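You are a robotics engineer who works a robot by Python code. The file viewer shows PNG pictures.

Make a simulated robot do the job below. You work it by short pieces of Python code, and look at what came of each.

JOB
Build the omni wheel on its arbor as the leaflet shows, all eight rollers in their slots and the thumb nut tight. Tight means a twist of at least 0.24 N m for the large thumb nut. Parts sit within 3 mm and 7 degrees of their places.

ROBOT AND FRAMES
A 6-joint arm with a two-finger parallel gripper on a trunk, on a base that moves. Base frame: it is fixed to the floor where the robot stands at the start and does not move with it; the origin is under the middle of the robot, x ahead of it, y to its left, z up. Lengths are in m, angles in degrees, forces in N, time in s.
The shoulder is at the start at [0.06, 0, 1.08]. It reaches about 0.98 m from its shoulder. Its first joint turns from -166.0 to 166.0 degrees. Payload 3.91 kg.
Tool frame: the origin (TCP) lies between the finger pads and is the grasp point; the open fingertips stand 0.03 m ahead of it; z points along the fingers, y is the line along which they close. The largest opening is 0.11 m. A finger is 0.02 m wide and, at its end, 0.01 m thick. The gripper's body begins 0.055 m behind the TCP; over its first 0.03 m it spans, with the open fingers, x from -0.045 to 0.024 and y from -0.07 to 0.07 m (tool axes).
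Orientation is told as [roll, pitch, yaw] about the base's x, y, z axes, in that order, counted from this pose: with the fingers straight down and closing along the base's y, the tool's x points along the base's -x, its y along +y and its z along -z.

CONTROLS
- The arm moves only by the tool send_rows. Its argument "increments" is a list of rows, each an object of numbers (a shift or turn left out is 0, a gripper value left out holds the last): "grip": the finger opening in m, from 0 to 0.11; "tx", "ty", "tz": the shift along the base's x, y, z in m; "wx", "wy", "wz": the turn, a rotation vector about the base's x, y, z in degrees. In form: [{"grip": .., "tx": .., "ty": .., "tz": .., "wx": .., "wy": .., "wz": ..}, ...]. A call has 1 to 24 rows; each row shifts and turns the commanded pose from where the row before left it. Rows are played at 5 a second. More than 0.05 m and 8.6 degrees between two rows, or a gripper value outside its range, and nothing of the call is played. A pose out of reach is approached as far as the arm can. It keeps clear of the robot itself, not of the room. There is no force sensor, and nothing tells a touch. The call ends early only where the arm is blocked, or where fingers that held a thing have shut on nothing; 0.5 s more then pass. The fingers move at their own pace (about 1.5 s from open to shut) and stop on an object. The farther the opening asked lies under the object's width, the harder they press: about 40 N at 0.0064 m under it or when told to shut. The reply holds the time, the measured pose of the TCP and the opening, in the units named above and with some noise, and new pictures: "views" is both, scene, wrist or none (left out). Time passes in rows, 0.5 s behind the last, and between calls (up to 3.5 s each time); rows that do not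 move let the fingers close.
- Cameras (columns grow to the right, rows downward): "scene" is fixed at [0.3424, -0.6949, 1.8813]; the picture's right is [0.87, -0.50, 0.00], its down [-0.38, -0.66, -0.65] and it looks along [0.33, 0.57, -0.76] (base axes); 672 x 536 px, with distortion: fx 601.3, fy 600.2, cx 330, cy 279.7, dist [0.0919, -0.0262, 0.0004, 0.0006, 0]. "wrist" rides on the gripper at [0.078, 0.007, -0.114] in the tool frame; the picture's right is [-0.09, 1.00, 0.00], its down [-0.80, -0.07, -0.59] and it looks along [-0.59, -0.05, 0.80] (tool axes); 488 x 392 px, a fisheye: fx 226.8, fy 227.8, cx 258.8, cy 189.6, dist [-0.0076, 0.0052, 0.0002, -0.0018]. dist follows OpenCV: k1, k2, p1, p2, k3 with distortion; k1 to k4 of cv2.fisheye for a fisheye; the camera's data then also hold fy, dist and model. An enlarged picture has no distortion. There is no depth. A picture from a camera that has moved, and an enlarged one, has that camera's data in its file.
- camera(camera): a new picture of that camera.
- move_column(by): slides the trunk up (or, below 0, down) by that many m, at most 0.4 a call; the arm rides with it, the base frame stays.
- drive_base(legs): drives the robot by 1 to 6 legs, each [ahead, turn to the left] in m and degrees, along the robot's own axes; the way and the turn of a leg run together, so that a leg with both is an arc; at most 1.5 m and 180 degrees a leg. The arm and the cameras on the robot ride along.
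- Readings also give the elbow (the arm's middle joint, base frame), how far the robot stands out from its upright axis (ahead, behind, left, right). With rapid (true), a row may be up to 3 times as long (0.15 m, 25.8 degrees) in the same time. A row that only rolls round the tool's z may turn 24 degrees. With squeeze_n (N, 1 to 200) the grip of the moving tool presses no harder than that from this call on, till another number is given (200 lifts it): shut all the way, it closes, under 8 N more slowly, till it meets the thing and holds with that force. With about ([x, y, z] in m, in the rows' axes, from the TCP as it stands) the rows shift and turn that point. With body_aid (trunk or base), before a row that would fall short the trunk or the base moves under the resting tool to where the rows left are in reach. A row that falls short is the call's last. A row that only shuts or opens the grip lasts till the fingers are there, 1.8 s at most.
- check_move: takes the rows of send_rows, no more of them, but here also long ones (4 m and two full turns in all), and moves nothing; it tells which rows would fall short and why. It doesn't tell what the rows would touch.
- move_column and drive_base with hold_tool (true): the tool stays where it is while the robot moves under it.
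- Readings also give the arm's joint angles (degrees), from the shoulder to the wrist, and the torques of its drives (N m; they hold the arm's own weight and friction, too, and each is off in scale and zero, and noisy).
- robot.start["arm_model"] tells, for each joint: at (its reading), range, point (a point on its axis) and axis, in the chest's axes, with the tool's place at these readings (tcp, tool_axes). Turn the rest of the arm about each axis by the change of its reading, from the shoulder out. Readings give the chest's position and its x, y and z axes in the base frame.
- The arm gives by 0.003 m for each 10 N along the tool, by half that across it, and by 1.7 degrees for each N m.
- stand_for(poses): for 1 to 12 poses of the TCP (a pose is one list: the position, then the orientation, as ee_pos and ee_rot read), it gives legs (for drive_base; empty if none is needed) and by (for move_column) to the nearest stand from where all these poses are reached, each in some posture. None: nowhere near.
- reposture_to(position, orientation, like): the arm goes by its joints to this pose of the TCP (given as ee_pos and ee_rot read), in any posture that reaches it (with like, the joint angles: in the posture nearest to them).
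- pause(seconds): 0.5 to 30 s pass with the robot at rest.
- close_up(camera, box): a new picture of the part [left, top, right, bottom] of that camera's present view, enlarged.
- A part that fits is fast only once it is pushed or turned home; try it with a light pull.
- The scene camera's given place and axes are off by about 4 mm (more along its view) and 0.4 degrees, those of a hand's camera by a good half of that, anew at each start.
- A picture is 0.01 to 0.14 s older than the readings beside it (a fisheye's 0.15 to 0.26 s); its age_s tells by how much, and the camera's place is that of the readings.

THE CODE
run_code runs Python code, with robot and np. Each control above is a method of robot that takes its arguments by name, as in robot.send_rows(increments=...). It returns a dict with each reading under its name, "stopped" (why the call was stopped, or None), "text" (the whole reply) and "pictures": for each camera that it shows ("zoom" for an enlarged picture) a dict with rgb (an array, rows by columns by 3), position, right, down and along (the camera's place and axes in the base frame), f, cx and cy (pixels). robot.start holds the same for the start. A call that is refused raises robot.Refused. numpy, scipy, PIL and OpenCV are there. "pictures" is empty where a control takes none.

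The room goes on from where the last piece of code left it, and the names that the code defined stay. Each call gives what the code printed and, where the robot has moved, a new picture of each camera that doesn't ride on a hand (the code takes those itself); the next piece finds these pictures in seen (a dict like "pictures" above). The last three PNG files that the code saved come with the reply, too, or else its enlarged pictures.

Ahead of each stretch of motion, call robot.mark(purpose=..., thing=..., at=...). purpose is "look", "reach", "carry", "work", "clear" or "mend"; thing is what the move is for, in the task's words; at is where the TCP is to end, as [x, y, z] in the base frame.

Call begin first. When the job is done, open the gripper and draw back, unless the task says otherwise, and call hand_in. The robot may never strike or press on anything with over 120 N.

Request:
begin()

```text
The code runs in /workdir/runs/start0.
t: 0.0
ee_pos: [0.2699, 0.3341, 1.1473]
ee_rot: [0.0, 0.0, 0.0]
finger_gap: 0.1101
joint angles: [-57.7, 1.0, 0.0, 114.7, 0.0, 64.3, 57.7]
joint torques: [-0.76, -10.54, -0.75, -8.73, 0.0, -0.04, 0.06]
elbow: [0.0869, 0.0372, 1.4787]
trunk travel left (down, up): [-0.505, 0.105]
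robot x, y, heading: [-0.0044, 0.0014, -0.0]
stands out: [0.325, 0.26, 0.403, 0.263]
chest position: [0.0004, -0.0006, 1.0785]
chest axes: [[1.0, 0.0, 0.0], [0.0, 1.0, -0.0001], [0.0, 0.0001, 1.0]]
at 0 s; pictures: scene
```

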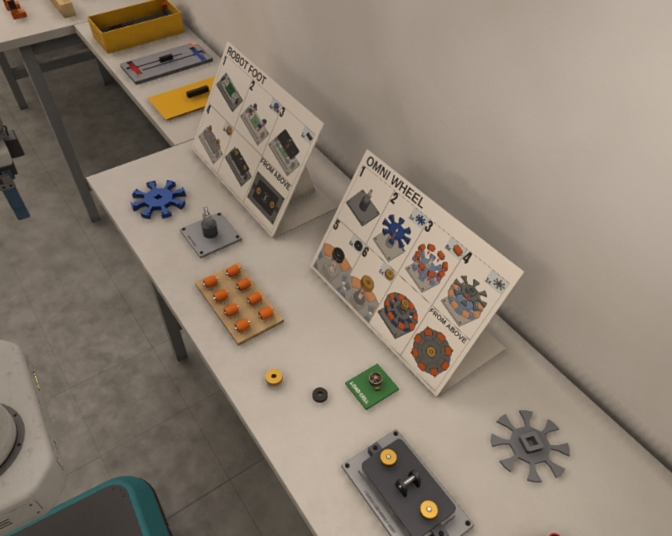

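```python
from PIL import Image
print(robot.start.keys())
print(robot.start['arm_model'])
print({k:v for k,v in robot.start['pictures']['scene'].items() if k!='rgb'})
def save(p,name):
    Image.fromarray(np.asarray(p['rgb']).astype(np.uint8)).save(name)
r=robot.close_up(camera='scene',box=[295,140,545,400]); z=r['pictures']['zoom']; print(r['text']); print({k:v for k,v in z.items() if k!='rgb'}, z['rgb'].shape); save(z,'a.png')
r=robot.close_up(camera='scene',box=[335,170,465,295]); save(r['pictures']['zoom'],'b.png')
r=robot.close_up(camera='scene',box=[305,215,430,340]); save(r['pictures']['zoom'],'c.png')
```

```text
dict_keys(['stopped', 'text', 't', 'ee_pos', 'ee_rot', 'finger_gap', 'joint angles', 'joint torques', 'elbow', 'trunk travel left (down, up)', 'robot x, y, heading', 'stands out', 'chest position', 'chest axes', 'pictures', 'arm_model'])
{'at': [-57.72, 0.95, 0.0, 114.72, 0.0, 64.33, 57.72], 'range': [[-164.0, 164.0], [-84.0, 118.0], [0.0, 0.0], [2.0, 147.0], [-164.0, 164.0], [-115.0, 115.0], [-172.0, 172.0]], 'point': [[0.06, 0.0, -0.1598], [0.06, -0.0001, 0.0002], [0.061, 0.0016, 0.1201], [0.0837, 0.0375, 0.3995], [0.1494, 0.1416, 0.3823], [0.2706, 0.3333, 0.2733], [0.2706, 0.3333, 0.2033]], 'axis': [[0.0, 0.0001, -1.0], [-0.8455, 0.534, 0.0], [0.0, 0.0, 0.0], [-0.8455, 0.534, 0.0], [0.4813, 0.762, -0.4331], [-0.8455, 0.534, 0.0], [0.0001, 0.0001, -1.0]], 'slides': [False, False, False, False, False, False, False], 'tcp': [0.2706, 0.3333, 0.0683], 'tool_axes': [[-1.0, 0.0, -0.0001], [0.0, 1.0, 0.0001], [0.0001, 0.0001, -1.0]]}
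{'position': array([ 0.3424, -0.6949,  1.8813]), 'right': array([ 0.866 , -0.5001,  0.    ]), 'down': array([-0.3785, -0.6555, -0.6536]), 'along': array([ 0.3268,  0.566 , -0.7569]), 'f': 601.3, 'cx': 330.0, 'cy': 279.7, 'fy': 600.2, 'dist': array([ 0.0919, -0.0262,  0.0004,  0.0006,  0.    ]), 'model': 'radial', 'age_s': 0.031}
2.07 times; it has an f, cx and cy of its own
{'position': array([ 0.3424, -0.6949,  1.8813]), 'right': array([ 0.866 , -0.5001,  0.    ]), 'down': array([-0.3785, -0.6555, -0.6536]), 'along': array([ 0.3268,  0.566 , -0.7569]), 'f': 1246.7, 'cx': 151.9, 'cy': 288.6, 'age_s': 0.031} (538, 672, 3)
at 0 s; pictures: a.png, b.png, c.png
```

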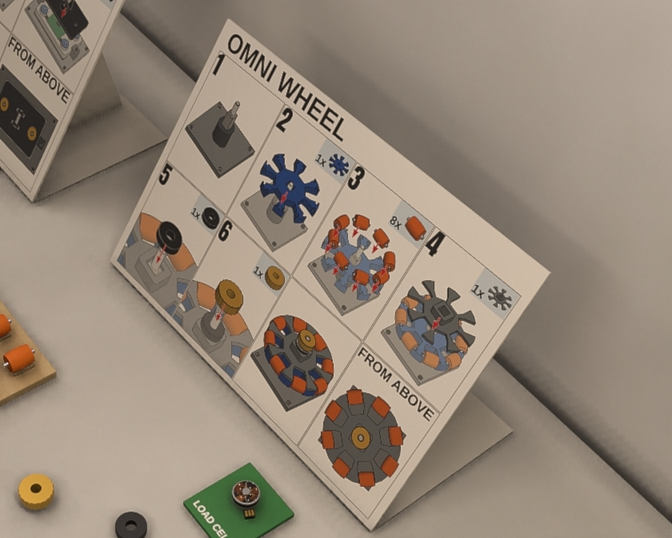

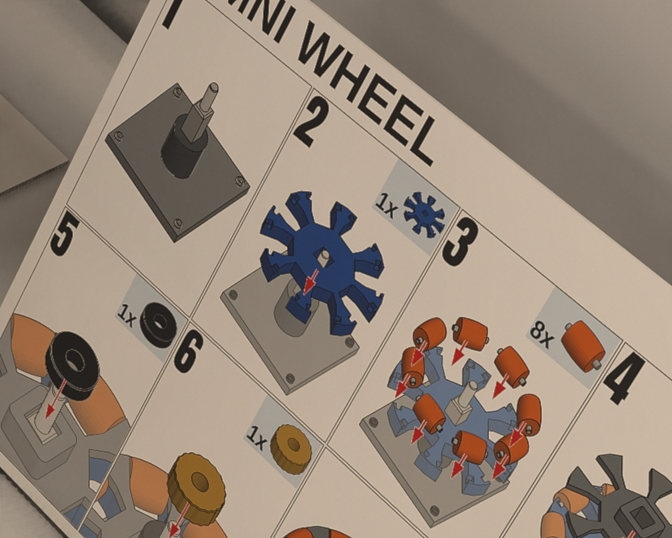

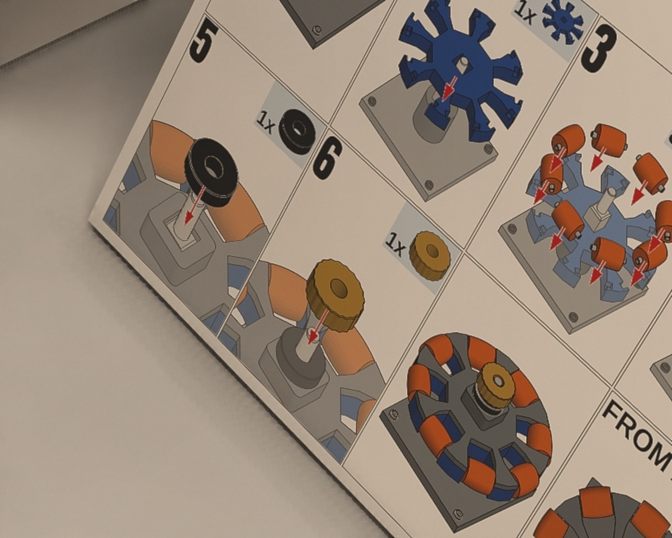

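```python
Z={}
def zoom(name,box,cam='scene'):
    r=robot.close_up(camera=cam,box=box); z=r['pictures']['zoom']; Z[name]=z; save(z,name+'.png'); return z
zoom('l4',[405,255,525,385]);
zoom('hub',[115,165,205,237]);
zoom('arbor',[168,192,258,264]);
```

```text
at 0 s; pictures: l4.png, hub.png, arbor.png
```

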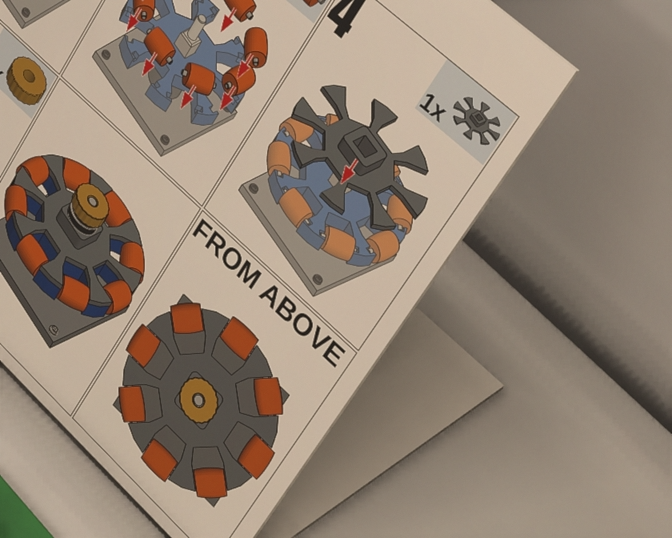

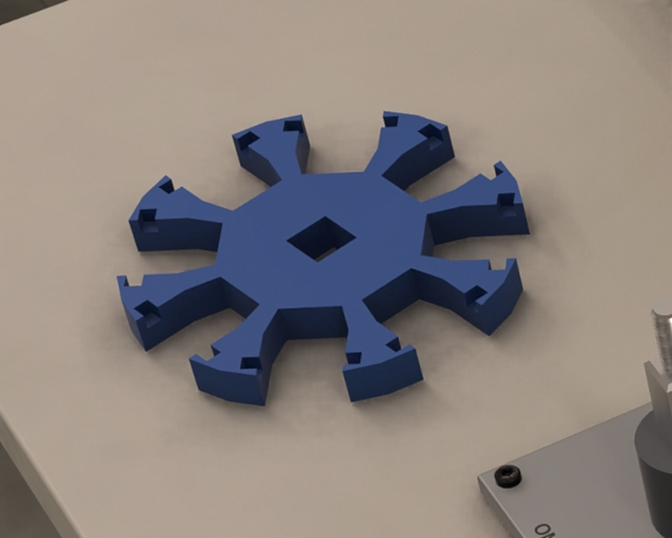

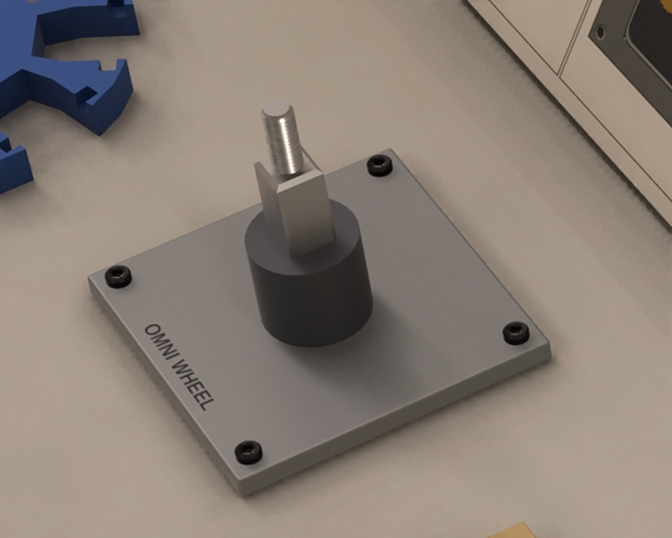

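```python
zoom('rollers',[185,255,297,345]);
zoom('nut',[250,350,345,426]);
zoom('cover',[480,405,582,487]);
```

```text
at 0 s; pictures: rollers.png, nut.png, cover.png
```

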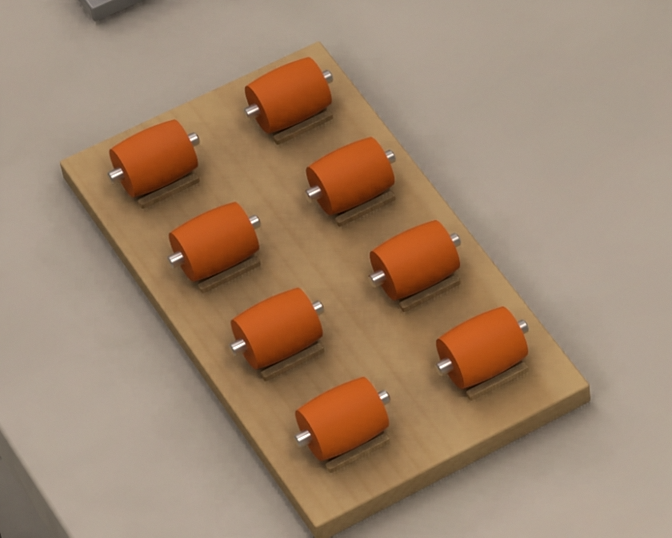

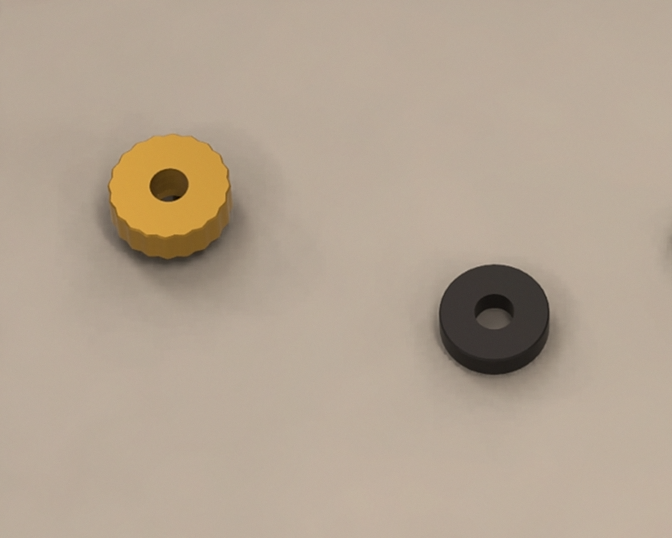

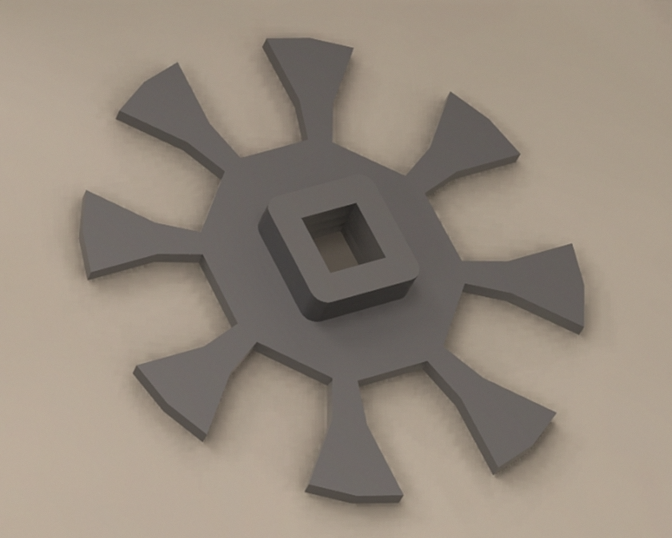

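```python
r=robot.camera(camera='wrist'); W0=r['pictures']['wrist']; print(r['text']); print({k:v for k,v in W0.items() if k!='rgb'})
Image.fromarray(W0['rgb']).resize((976,784),Image.LANCZOS).save('w0.png')
r=robot.camera(camera='scene'); S0=r['pictures']['scene']
Image.fromarray(S0['rgb']).resize((1344,1072),Image.LANCZOS).save('s0.png')
```

```text
taken
{'position': array([0.1942, 0.3397, 1.2614]), 'right': array([0.0877, 0.9961, 0.001 ]), 'down': array([ 0.8009, -0.0711,  0.5946]), 'along': array([ 0.5924, -0.0514, -0.804 ]), 'f': 226.8, 'cx': 258.8, 'cy': 189.6, 'fy': 227.8, 'dist': array([-0.0076,  0.0052,  0.0002, -0.0018]), 'model': 'fisheye', 'age_s': 0.237}
at 0 s; pictures: w0.png, s0.png
```

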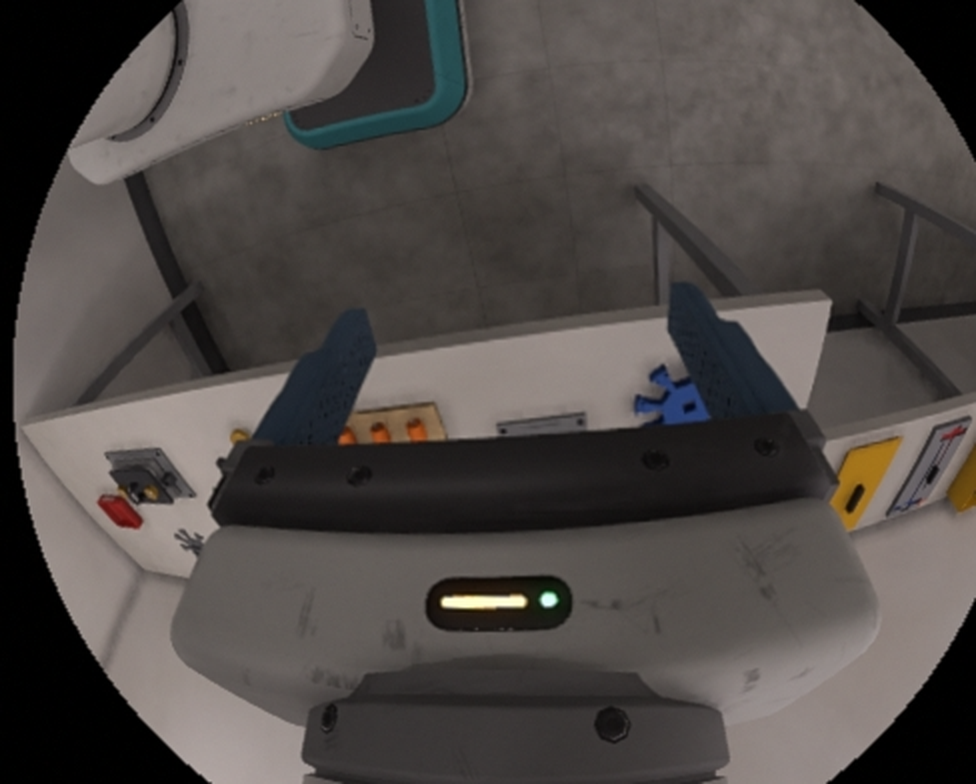

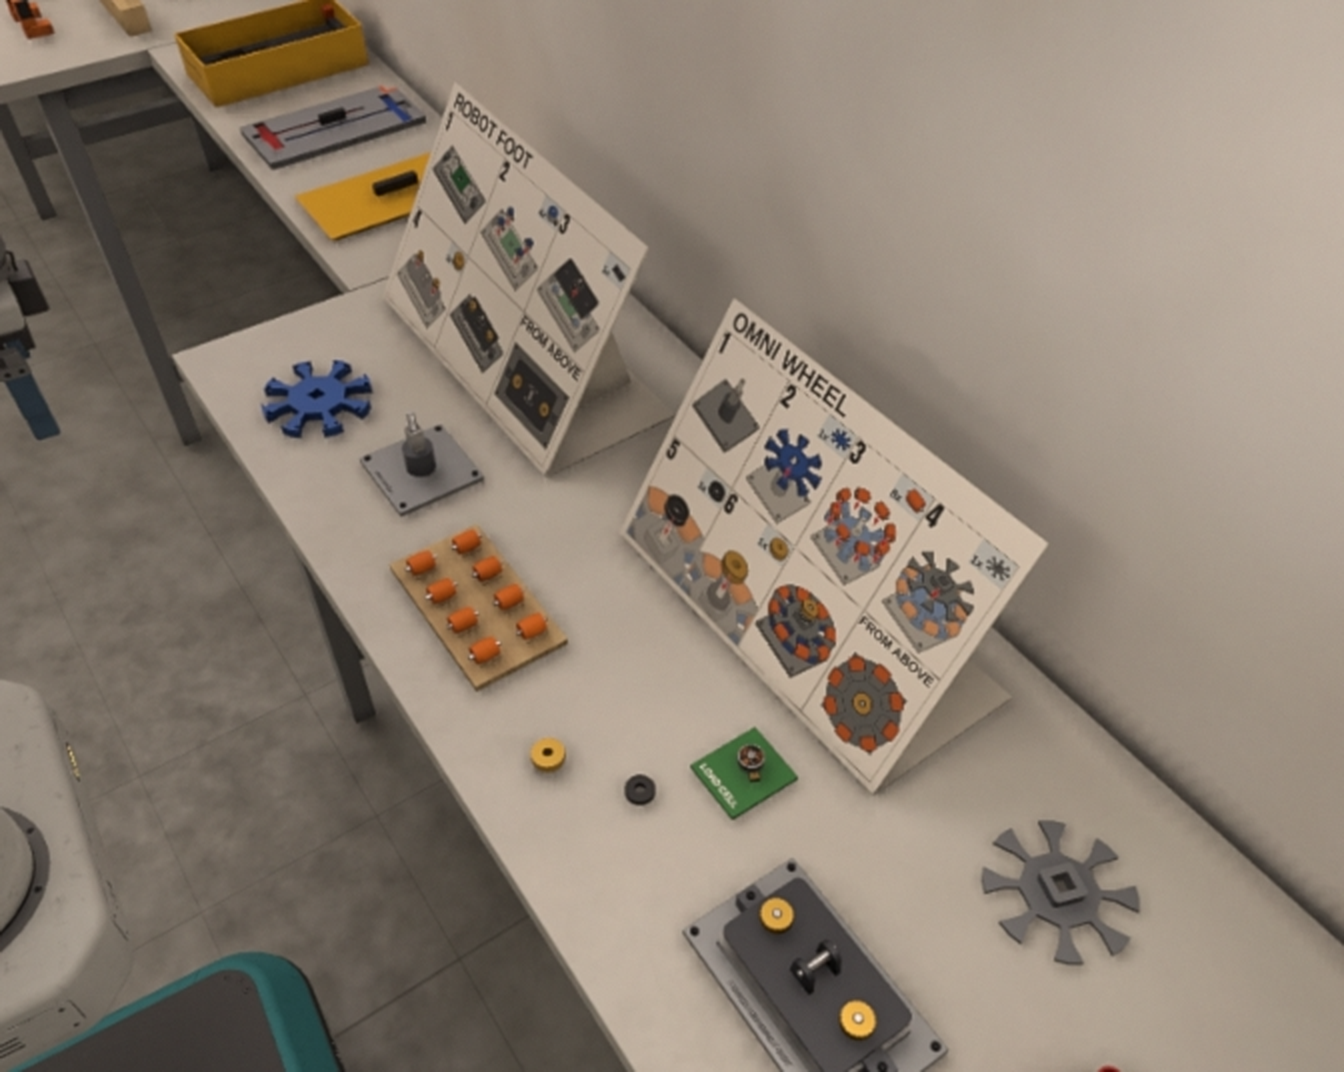

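```python
import cv2
from scipy.spatial.transform import Rotation as Rot
from scipy.optimize import least_squares
def camR(p):
    M=np.array([p['right'],p['down'],p['along']],float)
    U,S,Vt=np.linalg.svd(M); return U@Vt
def Kof(p): return np.array([[p['f'],0,p['cx']],[0,p.get('fy',p['f']),p['cy']],[0,0,1.]])
def ray(p,uv):
    uv=np.array(uv,float).reshape(-1,1,2); K=Kof(p)
    m=p.get('model')
    if m=='fisheye': n=cv2.fisheye.undistortPoints(uv,K,np.array(p['dist'],float))
    elif m=='radial': n=cv2.undistortPoints(uv,K,np.array(p['dist'],float))
    else: n=cv2.undistortPoints(uv,K,None)
    n=n.reshape(-1,2); d=np.c_[n,np.ones(len(n))]@camR(p)
    return d/np.linalg.norm(d,axis=1,keepdims=True)
def proj(p,X):
    X=np.array(X,float).reshape(-1,3); c=(X-np.array(p['position']))@camR(p).T; K=Kof(p); m=p.get('model')
    if m=='fisheye': uv,_=cv2.fisheye.projectPoints(c.reshape(-1,1,3),np.zeros(3),np.zeros(3),K,np.array(p['dist'],float))
    elif m=='radial': uv,_=cv2.projectPoints(c,np.zeros(3),np.zeros(3),K,np.array(p['dist'],float))
    else: uv,_=cv2.projectPoints(c,np.zeros(3),np.zeros(3),K,None)
    return uv.reshape(-1,2)
def onz(p,uv,z):
    d=ray(p,uv); o=np.array(p['position']); t=(z-o[2])/d[:,2]; return o+d*t[:,None]
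def tri(obs):
    A=np.zeros((3,3)); b=np.zeros(3)
    for p,uv in obs:
        d=ray(p,uv)[0]; M=np.eye(3)-np.outer(d,d); A+=M; b+=M@np.array(p['position'])
    X=np.linalg.solve(A,b)
    return X,[np.round(proj(p,X)[0]-uv,1) for p,uv in obs]
np.set_printoptions(precision=4,suppress=True,linewidth=150)
z=zoom('wh',[305,170,370,222],'wrist'); print({k:v for k,v in z.items() if k!='rgb'},z['rgb'].shape)
z=zoom('wa',[240,185,305,237],'wrist')
z=zoom('wr',[165,185,230,237],'wrist')
```

```text
{'position': array([0.1942, 0.3397, 1.2614]), 'right': array([0.0877, 0.9961, 0.001 ]), 'down': array([ 0.8009, -0.0711,  0.5946]), 'along': array([ 0.5924, -0.0514, -0.804 ]), 'f': 1469.6, 'cx': -304.3, 'cy': 198.1, 'age_s': 0.237} (488, 488, 3)
at 0 s; pictures: wh.png, wa.png, wr.png
```

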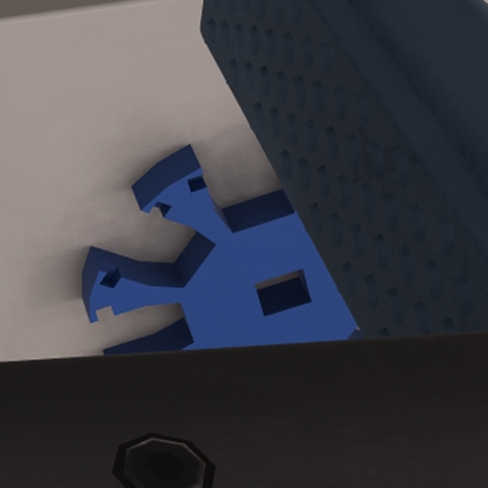

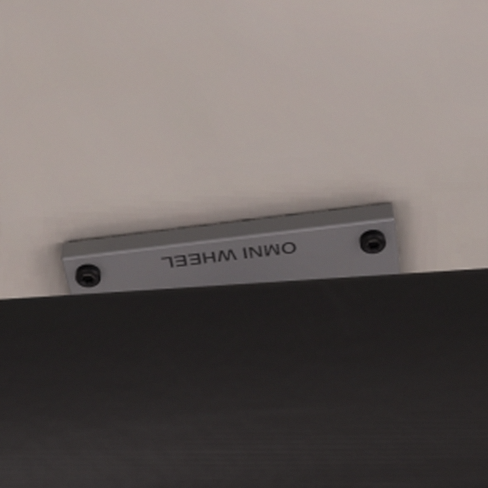

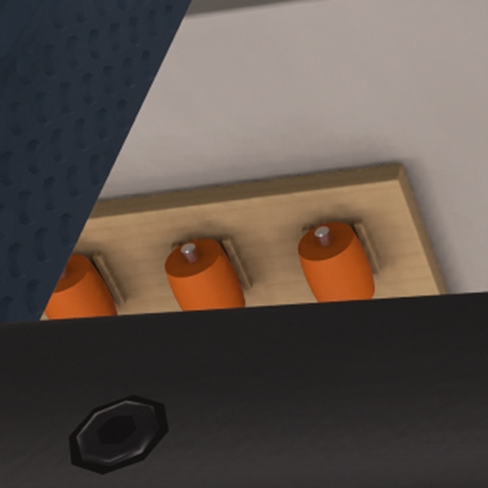

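```python
prs={'screwL':[(Z['arbor'],(117.5,273)),(Z['wa'],(373,244))],
'screwR':[(Z['arbor'],(248,449.5)),(Z['wa'],(87.5,278))],
'plateL':[(Z['arbor'],(88,277)),(Z['wa'],(394,217))],
'plateR':[(Z['arbor'],(241,482)),(Z['wa'],(62,257))],
'hubc':[(Z['hub'],(321.5,238.5)),(Z['wh'],(283.5,293))],
'board':[(Z['rollers'],(61,163)),(Z['wr'],(400,178))],
'pin1':[(Z['rollers'],(112,175)),(Z['wr'],(322,233))],
'pin2':[(Z['rollers'],(172,260)),(Z['wr'],(188,250))]}
for k,v in prs.items(): print(k,*tri(v))
```

```text
screwL [0.5589 0.3835 0.8628] [array([-0.2,  0.5]), array([0.3, 0.5])]
screwR [0.5661 0.2902 0.8619] [array([ 0.1, -0.3]), array([-0.1, -0.2])]
plateL [0.5509 0.3906 0.8592] [array([ 0. , -0.1]), array([-0. , -0.1])]
plateR [0.5598 0.2823 0.8577] [array([ 0.2, -0.4]), array([-0.2, -0.3])]
hubc [0.5446 0.5164 0.867 ] [array([-0.2,  0.9]), array([0.6, 0.7])]
board [0.5194 0.214  0.8592] [array([ 0.7, -1.2]), array([-0.7, -1.4])]
pin1 [0.5309 0.187  0.8724] [array([ 0.1, -0.2]), array([-0.1, -0.2])]
pin2 [0.5347 0.1392 0.8718] [array([ 0.5, -0.9]), array([-0.5, -1. ])]
at 0 s; pictures: none, as the robot has not moved
```

```python
h=Z['hub']
sq=onz(h,[(287,240.5),(325,215.5),(356,237),(318,262)],0.867); print(sq, np.linalg.norm(np.diff(np.r_[sq,sq[:1]],axis=0),axis=1)); c=sq.mean(0)
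def pol(P,c): 
    d=P[:,:2]-c[:2]; return np.c_[np.linalg.norm(d,axis=1)*1000,np.degrees(np.arctan2(d[:,1],d[:,0]))].round(1)
print(pol(sq,c))
tips=onz(h,[(232,135),(302,115),(384,111),(447,125),(500,161),(524,205),(516,258),(484,304),(415,347),(343,372),(263,374),(189,356),(137,320),(117,276),(129,220),(166,176)],0.867)
print(pol(tips,c))
inner=onz(h,[(302,174),(365,172),(405,190),(427,215),(422,254),(413,268),(362,300),(343,306),(279,308),(259,304),(221,277),(215,264),(221,223),(233,211),(283,181)],0.867); print(pol(inner,c))
# thickness
def vert(p,top,bot,z):
    X=onz(p,[top],z)[0]
    f=lambda zz:(proj(p,[X[0],X[1],zz[0]])[0]-bot)
    s=least_squares(f,[z]); return X,s.x[0]-z,s.fun
print(vert(h,(343,372),(351,402),0.867)); print(vert(h,(415,347),(423,378),0.867))
a=Z['arbor']
pl=onz(a,[(88,277),(391,148),(550,342),(241,482)],0.8585); print(pl,pl.mean(0),np.linalg.norm(np.diff(np.r_[pl,pl[:1]],axis=0),axis=1)); print(pol(pl,pl.mean(0)))
print(vert(a,(241,482),(243,497),0.8585))
ac=pl.mean(0)
for nm,uv in [('cyltop',(303,237)),('sqtop',(289,168)),('tip',(277,109))]:
    s=least_squares(lambda zz:proj(a,[ac[0],ac[1],zz[0]])[0]-uv,[0.9]); print(nm,s.x,s.fun)
cv_=Z['cover']
print(onz(cv_,[(343,237)],0.868)); print(onz(Z['nut'],[(169,185),(108,185),(231,185),(150,185),(189,185)],0.864),onz(Z['nut'],[(494,311),(439,311),(550,311),(474,311),(514,311)],0.859))
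pins=[(112,175),(197,138),(172,260),(258,220),(234,347),(321,306),(299,439),(388,396),(248,112),(331,75),(310,193),(394,155),(373,279),(459,239),(441,368),(527,325)]
P=onz(Z['rollers'],pins,0.872); print(np.c_[(P[::2]+P[1::2])/2,P[1::2]-P[::2]])
```

```text
[[0.5344 0.5218 0.867 ]
 [0.5498 0.5275 0.867 ]
 [0.5552 0.5118 0.867 ]
 [0.5398 0.5062 0.867 ]] [0.0165 0.0166 0.0164 0.0165]
[[  11.5  154.6]
 [  11.8   64.9]
 [  11.5  -25.7]
 [  11.8 -115.2]]
[[  67.4   97.3]
 [  67.    76.2]
 [  67.1   51.9]
 [  67.3   31.1]
 [  67.1    6.6]
 [  67.9  -15.4]
 [  67.9  -38.2]
 [  68.4  -58.5]
 [  67.3  -82.7]
 [  68.3 -103.7]
 [  66.8 -125.9]
 [  66.6 -149.6]
 [  67.2 -173.1]
 [  67.7  166.1]
 [  67.7  141.9]
 [  67.4  121.5]]
[[  35.6   81.1]
 [  35.3   46. ]
 [  34.5   16.2]
 [  35.7  -10.3]
 [  36.1  -42.4]
 [  36.5  -53.8]
 [  36.1  -88. ]
 [  36.1  -98.3]
 [  35.4 -132.6]
 [  35.8 -144.4]
 [  35.7 -177.4]
 [  35.8  170.9]
 [  36.4  137.4]
 [  35.6  126.7]
 [  34.9   92.2]]
(array([0.5286, 0.4505, 0.867 ]), np.float64(-0.013416977445000922), array([ 0.565 , -0.1622]))
(array([0.5533, 0.4501, 0.867 ]), np.float64(-0.013898446891545624), array([ 0.317 , -0.0853]))
[[0.551  0.3913 0.8585]
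 [0.6604 0.3988 0.8585]
 [0.6683 0.2894 0.8585]
 [0.5596 0.2815 0.8585]] [0.6098 0.3402 0.8585] [0.1096 0.1097 0.109  0.1101]
[[  77.9  139. ]
 [  77.4   49.2]
 [  77.5  -41. ]
 [  77.3 -130.5]]
(array([0.5596, 0.2815, 0.8585]), np.float64(-0.006694307047303227), array([ 1.4875, -0.3542]))
cyltop [0.8906] [-0.1685  0.0354]
sqtop [0.9203] [-0.6493  0.1365]
tip [0.9449] [-1.0326  0.217 ]
[[ 0.9011 -0.4468  0.868 ]]
[[ 0.5616 -0.0953  0.864 ]
 [ 0.547  -0.0869  0.864 ]
 [ 0.5765 -0.1039  0.864 ]
 [ 0.5571 -0.0927  0.864 ]
 [ 0.5664 -0.0981  0.864 ]] [[ 0.6215 -0.1723  0.859 ]
 [ 0.6086 -0.1648  0.859 ]
 [ 0.6347 -0.1799  0.859 ]
 [ 0.6168 -0.1696  0.859 ]
 [ 0.6262 -0.175   0.859 ]]
[[0.548  0.1878 0.872  0.0343 0.0011 0.    ]
 [0.5516 0.1396 0.872  0.0345 0.0018 0.    ]
 [0.555  0.0916 0.872  0.0344 0.0015 0.    ]
 [0.5586 0.0431 0.872  0.0347 0.0015 0.    ]
 [0.6042 0.1915 0.872  0.0347 0.0015 0.    ]
 [0.6079 0.1434 0.872  0.0346 0.0013 0.    ]
 [0.611  0.095  0.872  0.0349 0.0013 0.    ]
 [0.6148 0.0467 0.872  0.0349 0.0021 0.    ]]
at 0 s; pictures: none, as the robot has not moved
```

```python
import time
t0=time.time(); r=robot.camera(camera='wrist'); print(r.keys(),time.time()-t0)
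for i in range(5):
    p=robot.camera(camera='wrist')['pictures']['wrist']; print(p['position'],p['along'],p['right'])
print('table edge',onz(S0,np.array([(172,357),(400,706),(632,1070)])/2,0.852))
print('leaflet bottoms',onz(S0,np.array([(386,300),(548,474),(620,535),(873,793),(1012,697)])/2,0.852))
poses=[[0.545,0.517,0.885,0,0,19],[0.61,0.34,0.93,0,0,4],[0.61,0.34,1.0,0,0,4],[0.901,-0.447,0.888,0,0,0],[0.901,-0.447,0.95,0,0,0],[0.562,-0.095,0.885,0,0,0],[0.6215,-0.172,0.885,0,0,0],[0.555,0.043,0.895,0,0,0]]
print(robot.stand_for(poses=poses)['text'])
print(robot.stand_for(poses=poses[1:])['text'])
print(robot.stand_for(poses=poses[:3]+poses[5:])['text'])
```

```text
dict_keys(['stopped', 'text', 'taken', 'pictures']) 1.0706772804260254
[0.1942 0.3397 1.2614] [ 0.5924 -0.0514 -0.804 ] [0.0877 0.9961 0.001 ]
[0.1942 0.3397 1.2614] [ 0.5924 -0.0514 -0.804 ] [0.0877 0.9961 0.001 ]
[0.1942 0.3397 1.2614] [ 0.5924 -0.0514 -0.804 ] [0.0877 0.9961 0.001 ]
[0.1942 0.3397 1.2614] [ 0.5924 -0.0514 -0.804 ] [0.0877 0.9961 0.001 ]
[0.1942 0.3397 1.2614] [ 0.5924 -0.0514 -0.804 ] [0.0877 0.9961 0.001 ]
table edge [[ 0.4116  0.6937  0.852 ]
 [ 0.4588  0.0361  0.852 ]
 [ 0.4906 -0.3922  0.852 ]]
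leaflet bottoms [[ 0.6965  0.6727  0.852 ]
 [ 0.7381  0.26    0.852 ]
 [ 0.7656  0.13    0.852 ]
 [ 0.8155 -0.2855  0.852 ]
 [ 1.005  -0.2657  0.852 ]]
legs: [[0.0, -8.1], [0.5303, 0.0], [0.0, 23.1]]
by: -0.3
legs: [[0.0, -33.7], [0.2704, 0.0], [0.0, 33.7]]
by: 0.1
legs: [[0.0, 45.0], [0.1061, 0.0], [0.0, -45.0]]
by: 0.0
at 0 s; pictures: scene
```

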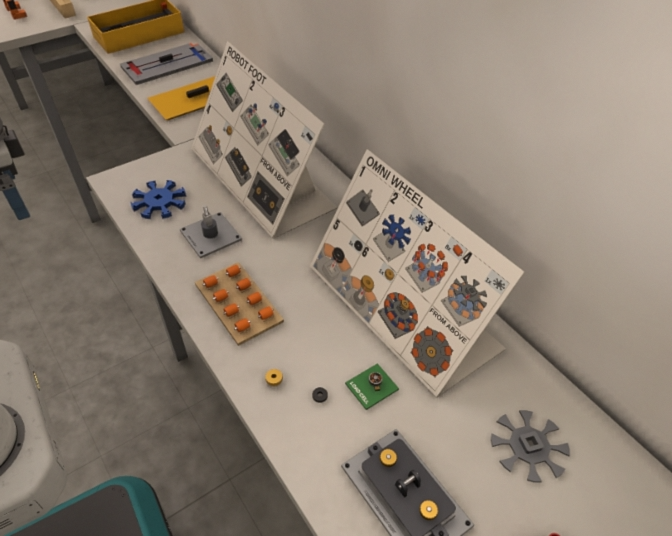

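```python
p0=np.array(robot.start['ee_pos'])
def chk(pts,yaws,p=None,y=0):
    p=p0 if p is None else p; rows=[]
    for q,w in zip(pts,yaws):
        d=np.array(q)-p; rows.append(dict(tx=d[0],ty=d[1],tz=d[2],wz=w-y)); p=np.array(q); y=w
    return robot.check_move(increments=[{k:float(v) for k,v in r.items()} for r in rows])
r=chk([[0.545,0.517,0.97],[0.545,0.517,0.885],[0.545,0.517,1.0],[0.61,0.34,1.0],[0.61,0.34,0.92]],[19,19,19,4,4]); print(r)
for x in [0.57,0.6,0.63]:
    print(x,chk([[x,0.517,0.885]],[19])['text'])
print(robot.stand_for(poses=poses[1:3]+poses[5:])['text'])
zoom('wf1',[120,140,210,230],'wrist'); zoom('wf2',[320,130,410,220],'wrist'); zoom('sg',[0,110,140,230]);
```

```text
{'stopped': None, 'text': 'every row is in reach', 'every row is in reach': '', 'pictures': {}}
0.57 every row is in reach
0.6 every row is in reach
0.63 every row is in reach
legs: [[0.075, 0.0]]
by: 0.0
at 0 s; pictures: scene, wf1.png, wf2.png, sg.png
```

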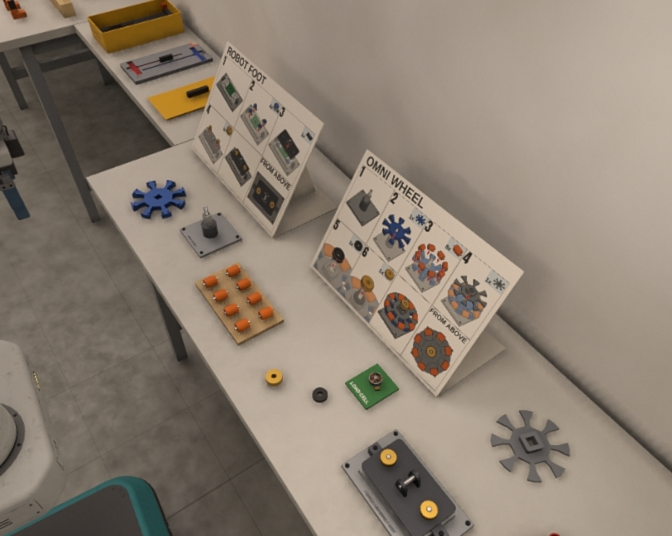

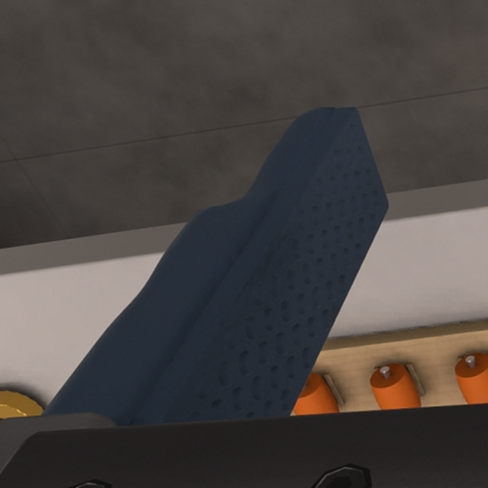

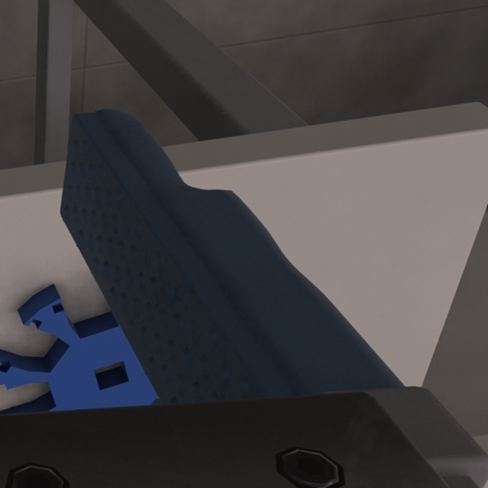

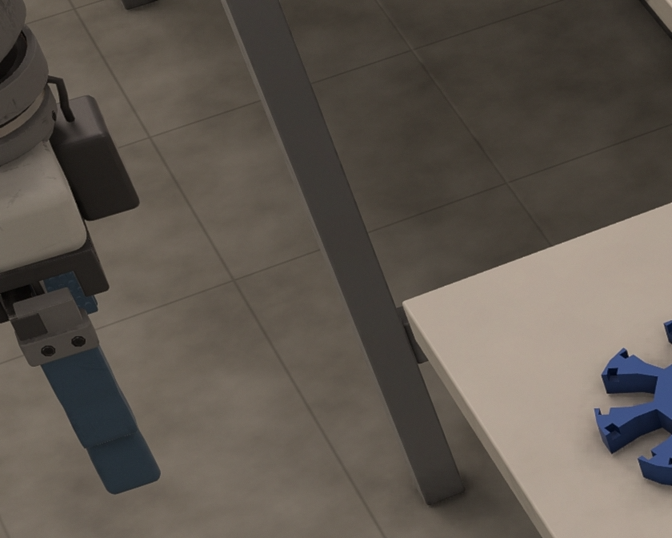

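```python
R0=np.diag([-1.,1,-1])
def toolR(rot): return Rot.from_euler('xyz',rot,degrees=True).as_matrix()@R0
Rt=toolR(robot.start['ee_rot'])
camT_p=Rt.T@(W0['position']-p0); camT_R=camR(W0)@Rt
print(camT_p,camT_R)
def intool(p,cp=None,cR=None):
    cp=camT_p if cp is None else cp; cR=camT_R if cR is None else cR
    q=dict(p); q['position']=cp; q['right'],q['down'],q['along']=cR; return q
def onplane(p,uv,n,d0):
    d=ray(p,uv); o=np.array(p['position']); n=np.array(n,float); t=(d0-o@n)/(d@n); return o+d*t[:,None]
print(onplane(intool(Z['wf1']),[(356,107),(388,205),(291,413)],[0,1,0],-0.055))
print(onplane(intool(Z['wf2']),[(74,114),(61,213),(158,400)],[0,1,0],0.055))
zoom('arb2',[195,203,223,226]); print(Z['arb2']['f'],Z['arbor']['f'])
def crop(p,box,s,name):
    im=Image.fromarray(p['rgb'] if isinstance(p,dict) else p).crop(box); im.resize((im.width*s,im.height*s),Image.BICUBIC).save(name)
crop(Z['arbor'],(220,90,400,280),5,'c.png')
```

```text
[ 0.0757  0.0056 -0.1141] [[-0.0877  0.9961 -0.001 ]
 [-0.8009 -0.0711 -0.5946]
 [-0.5924 -0.0514  0.804 ]]
[[ 0.0092 -0.055   0.0255]
 [-0.0092 -0.055   0.0253]
 [-0.0095 -0.055  -0.0237]]
[[ 0.0073  0.055   0.0296]
 [-0.0118  0.055   0.0294]
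 [-0.0133  0.055  -0.0196]]
9323.5 4495.8
at 0 s; pictures: arb2.png, c.png
```

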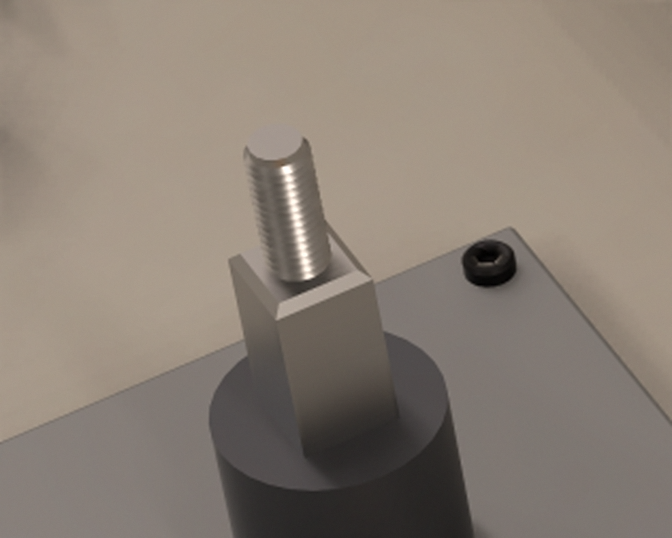

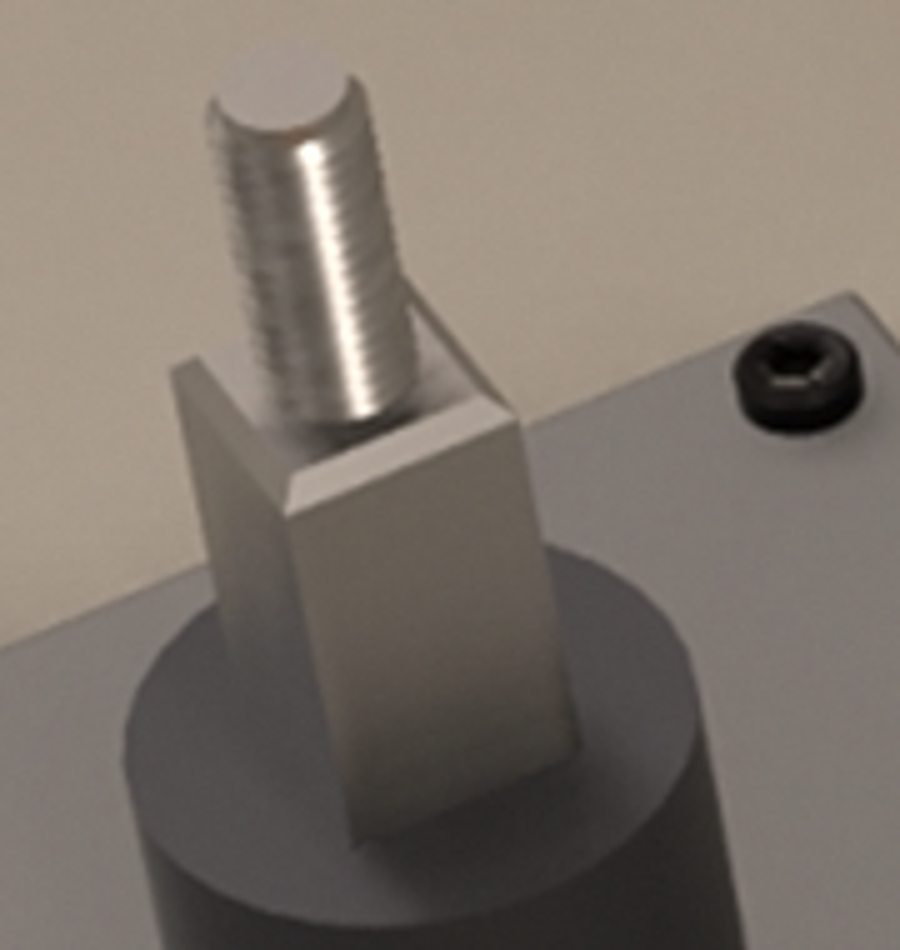

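```python
a=Z['arb2']
q=onz(a,[(228,260),(276,320),(373,279)],0.9188); print(q,np.linalg.norm(np.diff(q,axis=0),axis=1),pol(q,(q[0]+q[2])/2),(q[0]+q[2])/2)
print(vert(a,(276,320),(304,458),0.9188))
print(np.linalg.norm(np.diff(onz(a,[(244,155),(312,148)],0.944),axis=0)), np.linalg.norm(np.diff(onz(a,[(209,420),(448,395)],0.8906),axis=0)))
# motion helpers
class St: pass
st=St(); st.p=np.array([0.2706,0.3333,1.1473]); st.yaw=0.; st.log=[]
def plan(wps,step=0.04,wstep=8.0,grip=None,ease=True):
    """wps: list of (x,y,z,yaw); smooth rows through the waypoints"""
    P=np.array([list(st.p)+[st.yaw]]+[list(w) for w in wps],float)
    rows=[]
    for a,b in zip(P[:-1],P[1:]):
        d=b-a; n=int(max(1,np.ceil(np.linalg.norm(d[:3])/step-1e-9),np.ceil(abs(d[3])/wstep-1e-9)))
        rows+=[d/n]*n
    return rows
def bez(ctrl,n=None,step=0.045,wstep=8.3,yawspan=(0,1)):
    """Bezier from the commanded pose through control points; last has (x,y,z,yaw)"""
    C=np.array([st.p]+[c[:3] for c in ctrl],float); y1=ctrl[-1][3]
    t=np.linspace(0,1,400); B=C[None].repeat(400,0)
    while B.shape[1]>1: B=B[:,:-1]*(1-t)[:,None,None]+B[:,1:]*t[:,None,None]
    B=B[:,0]; s=np.r_[0,np.cumsum(np.linalg.norm(np.diff(B,axis=0),axis=1))]; L=s[-1]
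    Y=st.yaw+(y1-st.yaw)*np.clip((s/L-yawspan[0])/(yawspan[1]-yawspan[0]),0,1)
    cost=np.r_[0,np.cumsum(np.maximum(np.diff(s)/step,np.abs(np.diff(Y))/wstep))]
    m=int(np.ceil(cost[-1]+1.0)); m=max(m,n or 2)
    w=np.ones(m); w[0]=w[-1]=0.5; u=np.r_[0,np.cumsum(w)]/w.sum()*cost[-1]
    Q=np.c_[[np.interp(u,cost,B[:,i]) for i in range(3)]+[np.interp(u,cost,Y)]].T
    return list(np.diff(Q,axis=0))
def send(rows,grip=None,grips=None,**kw):
    R=[dict(tx=float(d[0]),ty=float(d[1]),tz=float(d[2]),wz=float(d[3])) for d in rows]
    if grip is not None: R[0]['grip']=float(grip)
    for i,g in (grips or {}).items(): R[i]['grip']=float(g)
    for i in range(0,len(R),24):
        r=robot.send_rows(increments=R[i:i+24],**kw)
        d=np.sum(rows[i:i+24],axis=0); st.p=st.p+d[:3]; st.yaw+=d[3]
        st.r=r; st.log.append((st.p.copy(),st.yaw,{k:v for k,v in r.items() if k!='pictures'}))
        print('t',r['t'],'cmd',st.p,round(st.yaw,2),'| err mm',((np.array(r['ee_pos'])-st.p)*1000).round(1),'rot',r['ee_rot'],'gap',r['finger_gap'],'stop',r['stopped'])
        if r['stopped']: print(r['text']); break
    return r
robot.mark(purpose='reach',thing='blue hub',at=[0.545,0.517,0.95])
r=send(bez([(0.50,0.48,1.10),(0.5448,0.5168,0.97,19.5)]),grip=0.082,views='wrist')
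print(r['text']); W1=r['pictures']['wrist']; Image.fromarray(W1['rgb']).resize((976,784),Image.LANCZOS).save('w.png')
print({k:v for k,v in W1.items() if k!='rgb'})
```

```text
[[0.6015 0.3489 0.9188]
 [0.6028 0.3331 0.9188]
 [0.6188 0.3341 0.9188]] [0.0159 0.0161] [[  11.4  139.4]
 [  11.2 -131.2]
 [  11.4  -40.6]] [0.6102 0.3415 0.9188]
(array([0.6028, 0.3331, 0.9188]), np.float64(-0.028616367645051266), array([ 1.4718, -0.315 ]))
0.009994570783857242 0.036190044697724716
t 2.6 cmd [0.5448 0.5168 0.97  ] 19.5 | err mm [ 2.1 -0.3 -0.2] rot [0.1, -0.1, 19.4] gap 0.082 stop None
t: 2.6
ee_pos: [0.5469, 0.5165, 0.9698]
ee_rot: [0.1, -0.1, 19.4]
finger_gap: 0.082
joint angles: [-46.7, 55.4, 0.0, 56.0, 0.0, 68.4, 27.3]
joint torques: [-0.77, -28.84, -0.48, -8.29, -0.06, -0.18, 0.11]
elbow: [0.3017, 0.2534, 1.2767]
joints allow a turn about the tool's z of: [140.0, -200.0]
trunk travel left (down, up): [-0.505, 0.105]
robot x, y, heading: [-0.0044, 0.0014, -0.0]
stands out: [0.601, 0.26, 0.577, 0.263]
chest position: [0.0005, -0.0007, 1.0785]
chest axes: [[1.0, 0.0, -0.0001], [0.0, 1.0, 0.0], [0.0001, 0.0, 1.0]]
{'position': array([0.472 , 0.4963, 1.085 ]), 'right': array([-0.2491,  0.9685,  0.0016]), 'down': array([0.7788, 0.1993, 0.5947]), 'along': array([ 0.5758,  0.1493, -0.8039]), 'f': 226.8, 'cx': 258.8, 'cy': 189.6, 'fy': 227.8, 'dist': array([-0.0076,  0.0052,  0.0002, -0.0018]), 'model': 'fisheye', 'age_s': 0.229}
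at 3 s; pictures: scene, w.png
```

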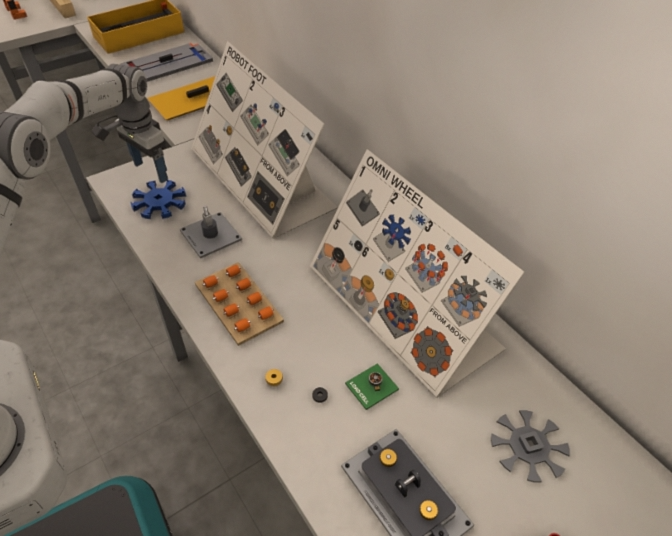

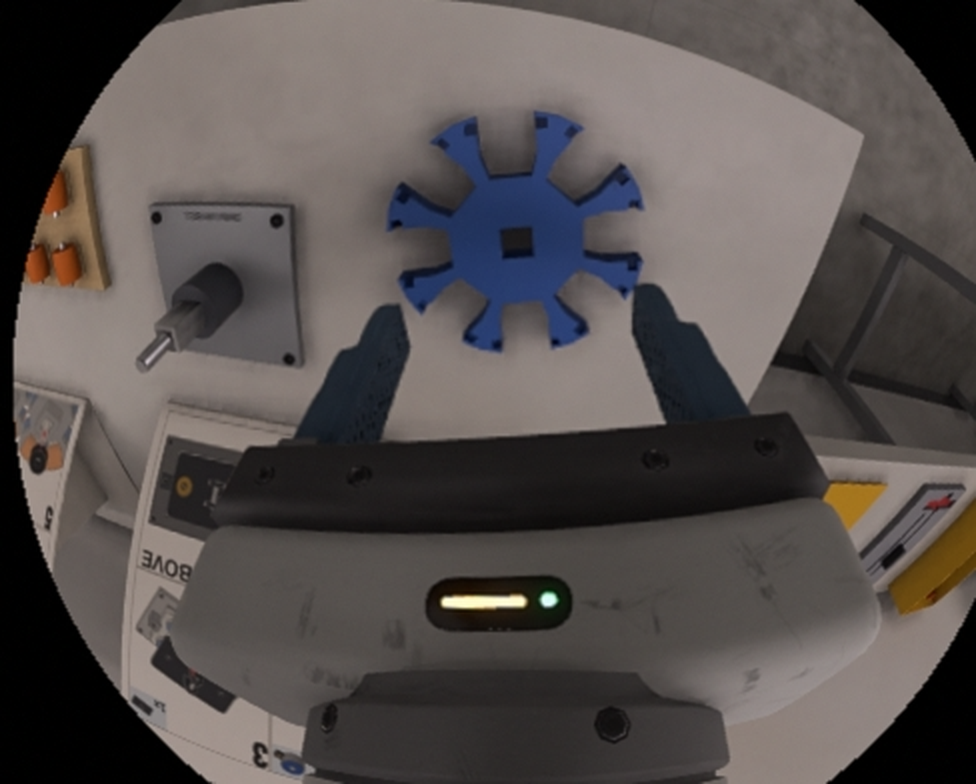

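```python
p=robot.camera(camera='wrist')['pictures']['wrist']; W1b=p; print(p['position'],p['along'],p['right'])
z=zoom('h1',[188,48,328,182],'wrist'); print({k:v for k,v in z.items() if k!='rgb'})
z=zoom('a1',[62,95,158,191],'wrist'); print({k:v for k,v in z.items() if k!='rgb'})
for k in ['h1','a1']: crop(Z[k],(0,0,488,488),2,k+'.png')
zoom('s1',[110,130,215,225]);
```

```text
[0.472  0.4963 1.085 ] [ 0.5758  0.1493 -0.8039] [-0.2491  0.9685  0.0016]
{'position': array([0.472 , 0.4963, 1.085 ]), 'right': array([-0.2491,  0.9685,  0.0016]), 'down': array([0.7788, 0.1993, 0.5947]), 'along': array([ 0.5758,  0.1493, -0.8039]), 'f': 657.2, 'cx': 246.8, 'cy': 500.9, 'age_s': 0.229}
{'position': array([0.472 , 0.4963, 1.085 ]), 'right': array([-0.2491,  0.9685,  0.0016]), 'down': array([0.7788, 0.1993, 0.5947]), 'along': array([ 0.5758,  0.1493, -0.8039]), 'f': 589.9, 'cx': 769.1, 'cy': 425.5, 'age_s': 0.229}
at 3 s; pictures: h1.png, a1.png, s1.png
```

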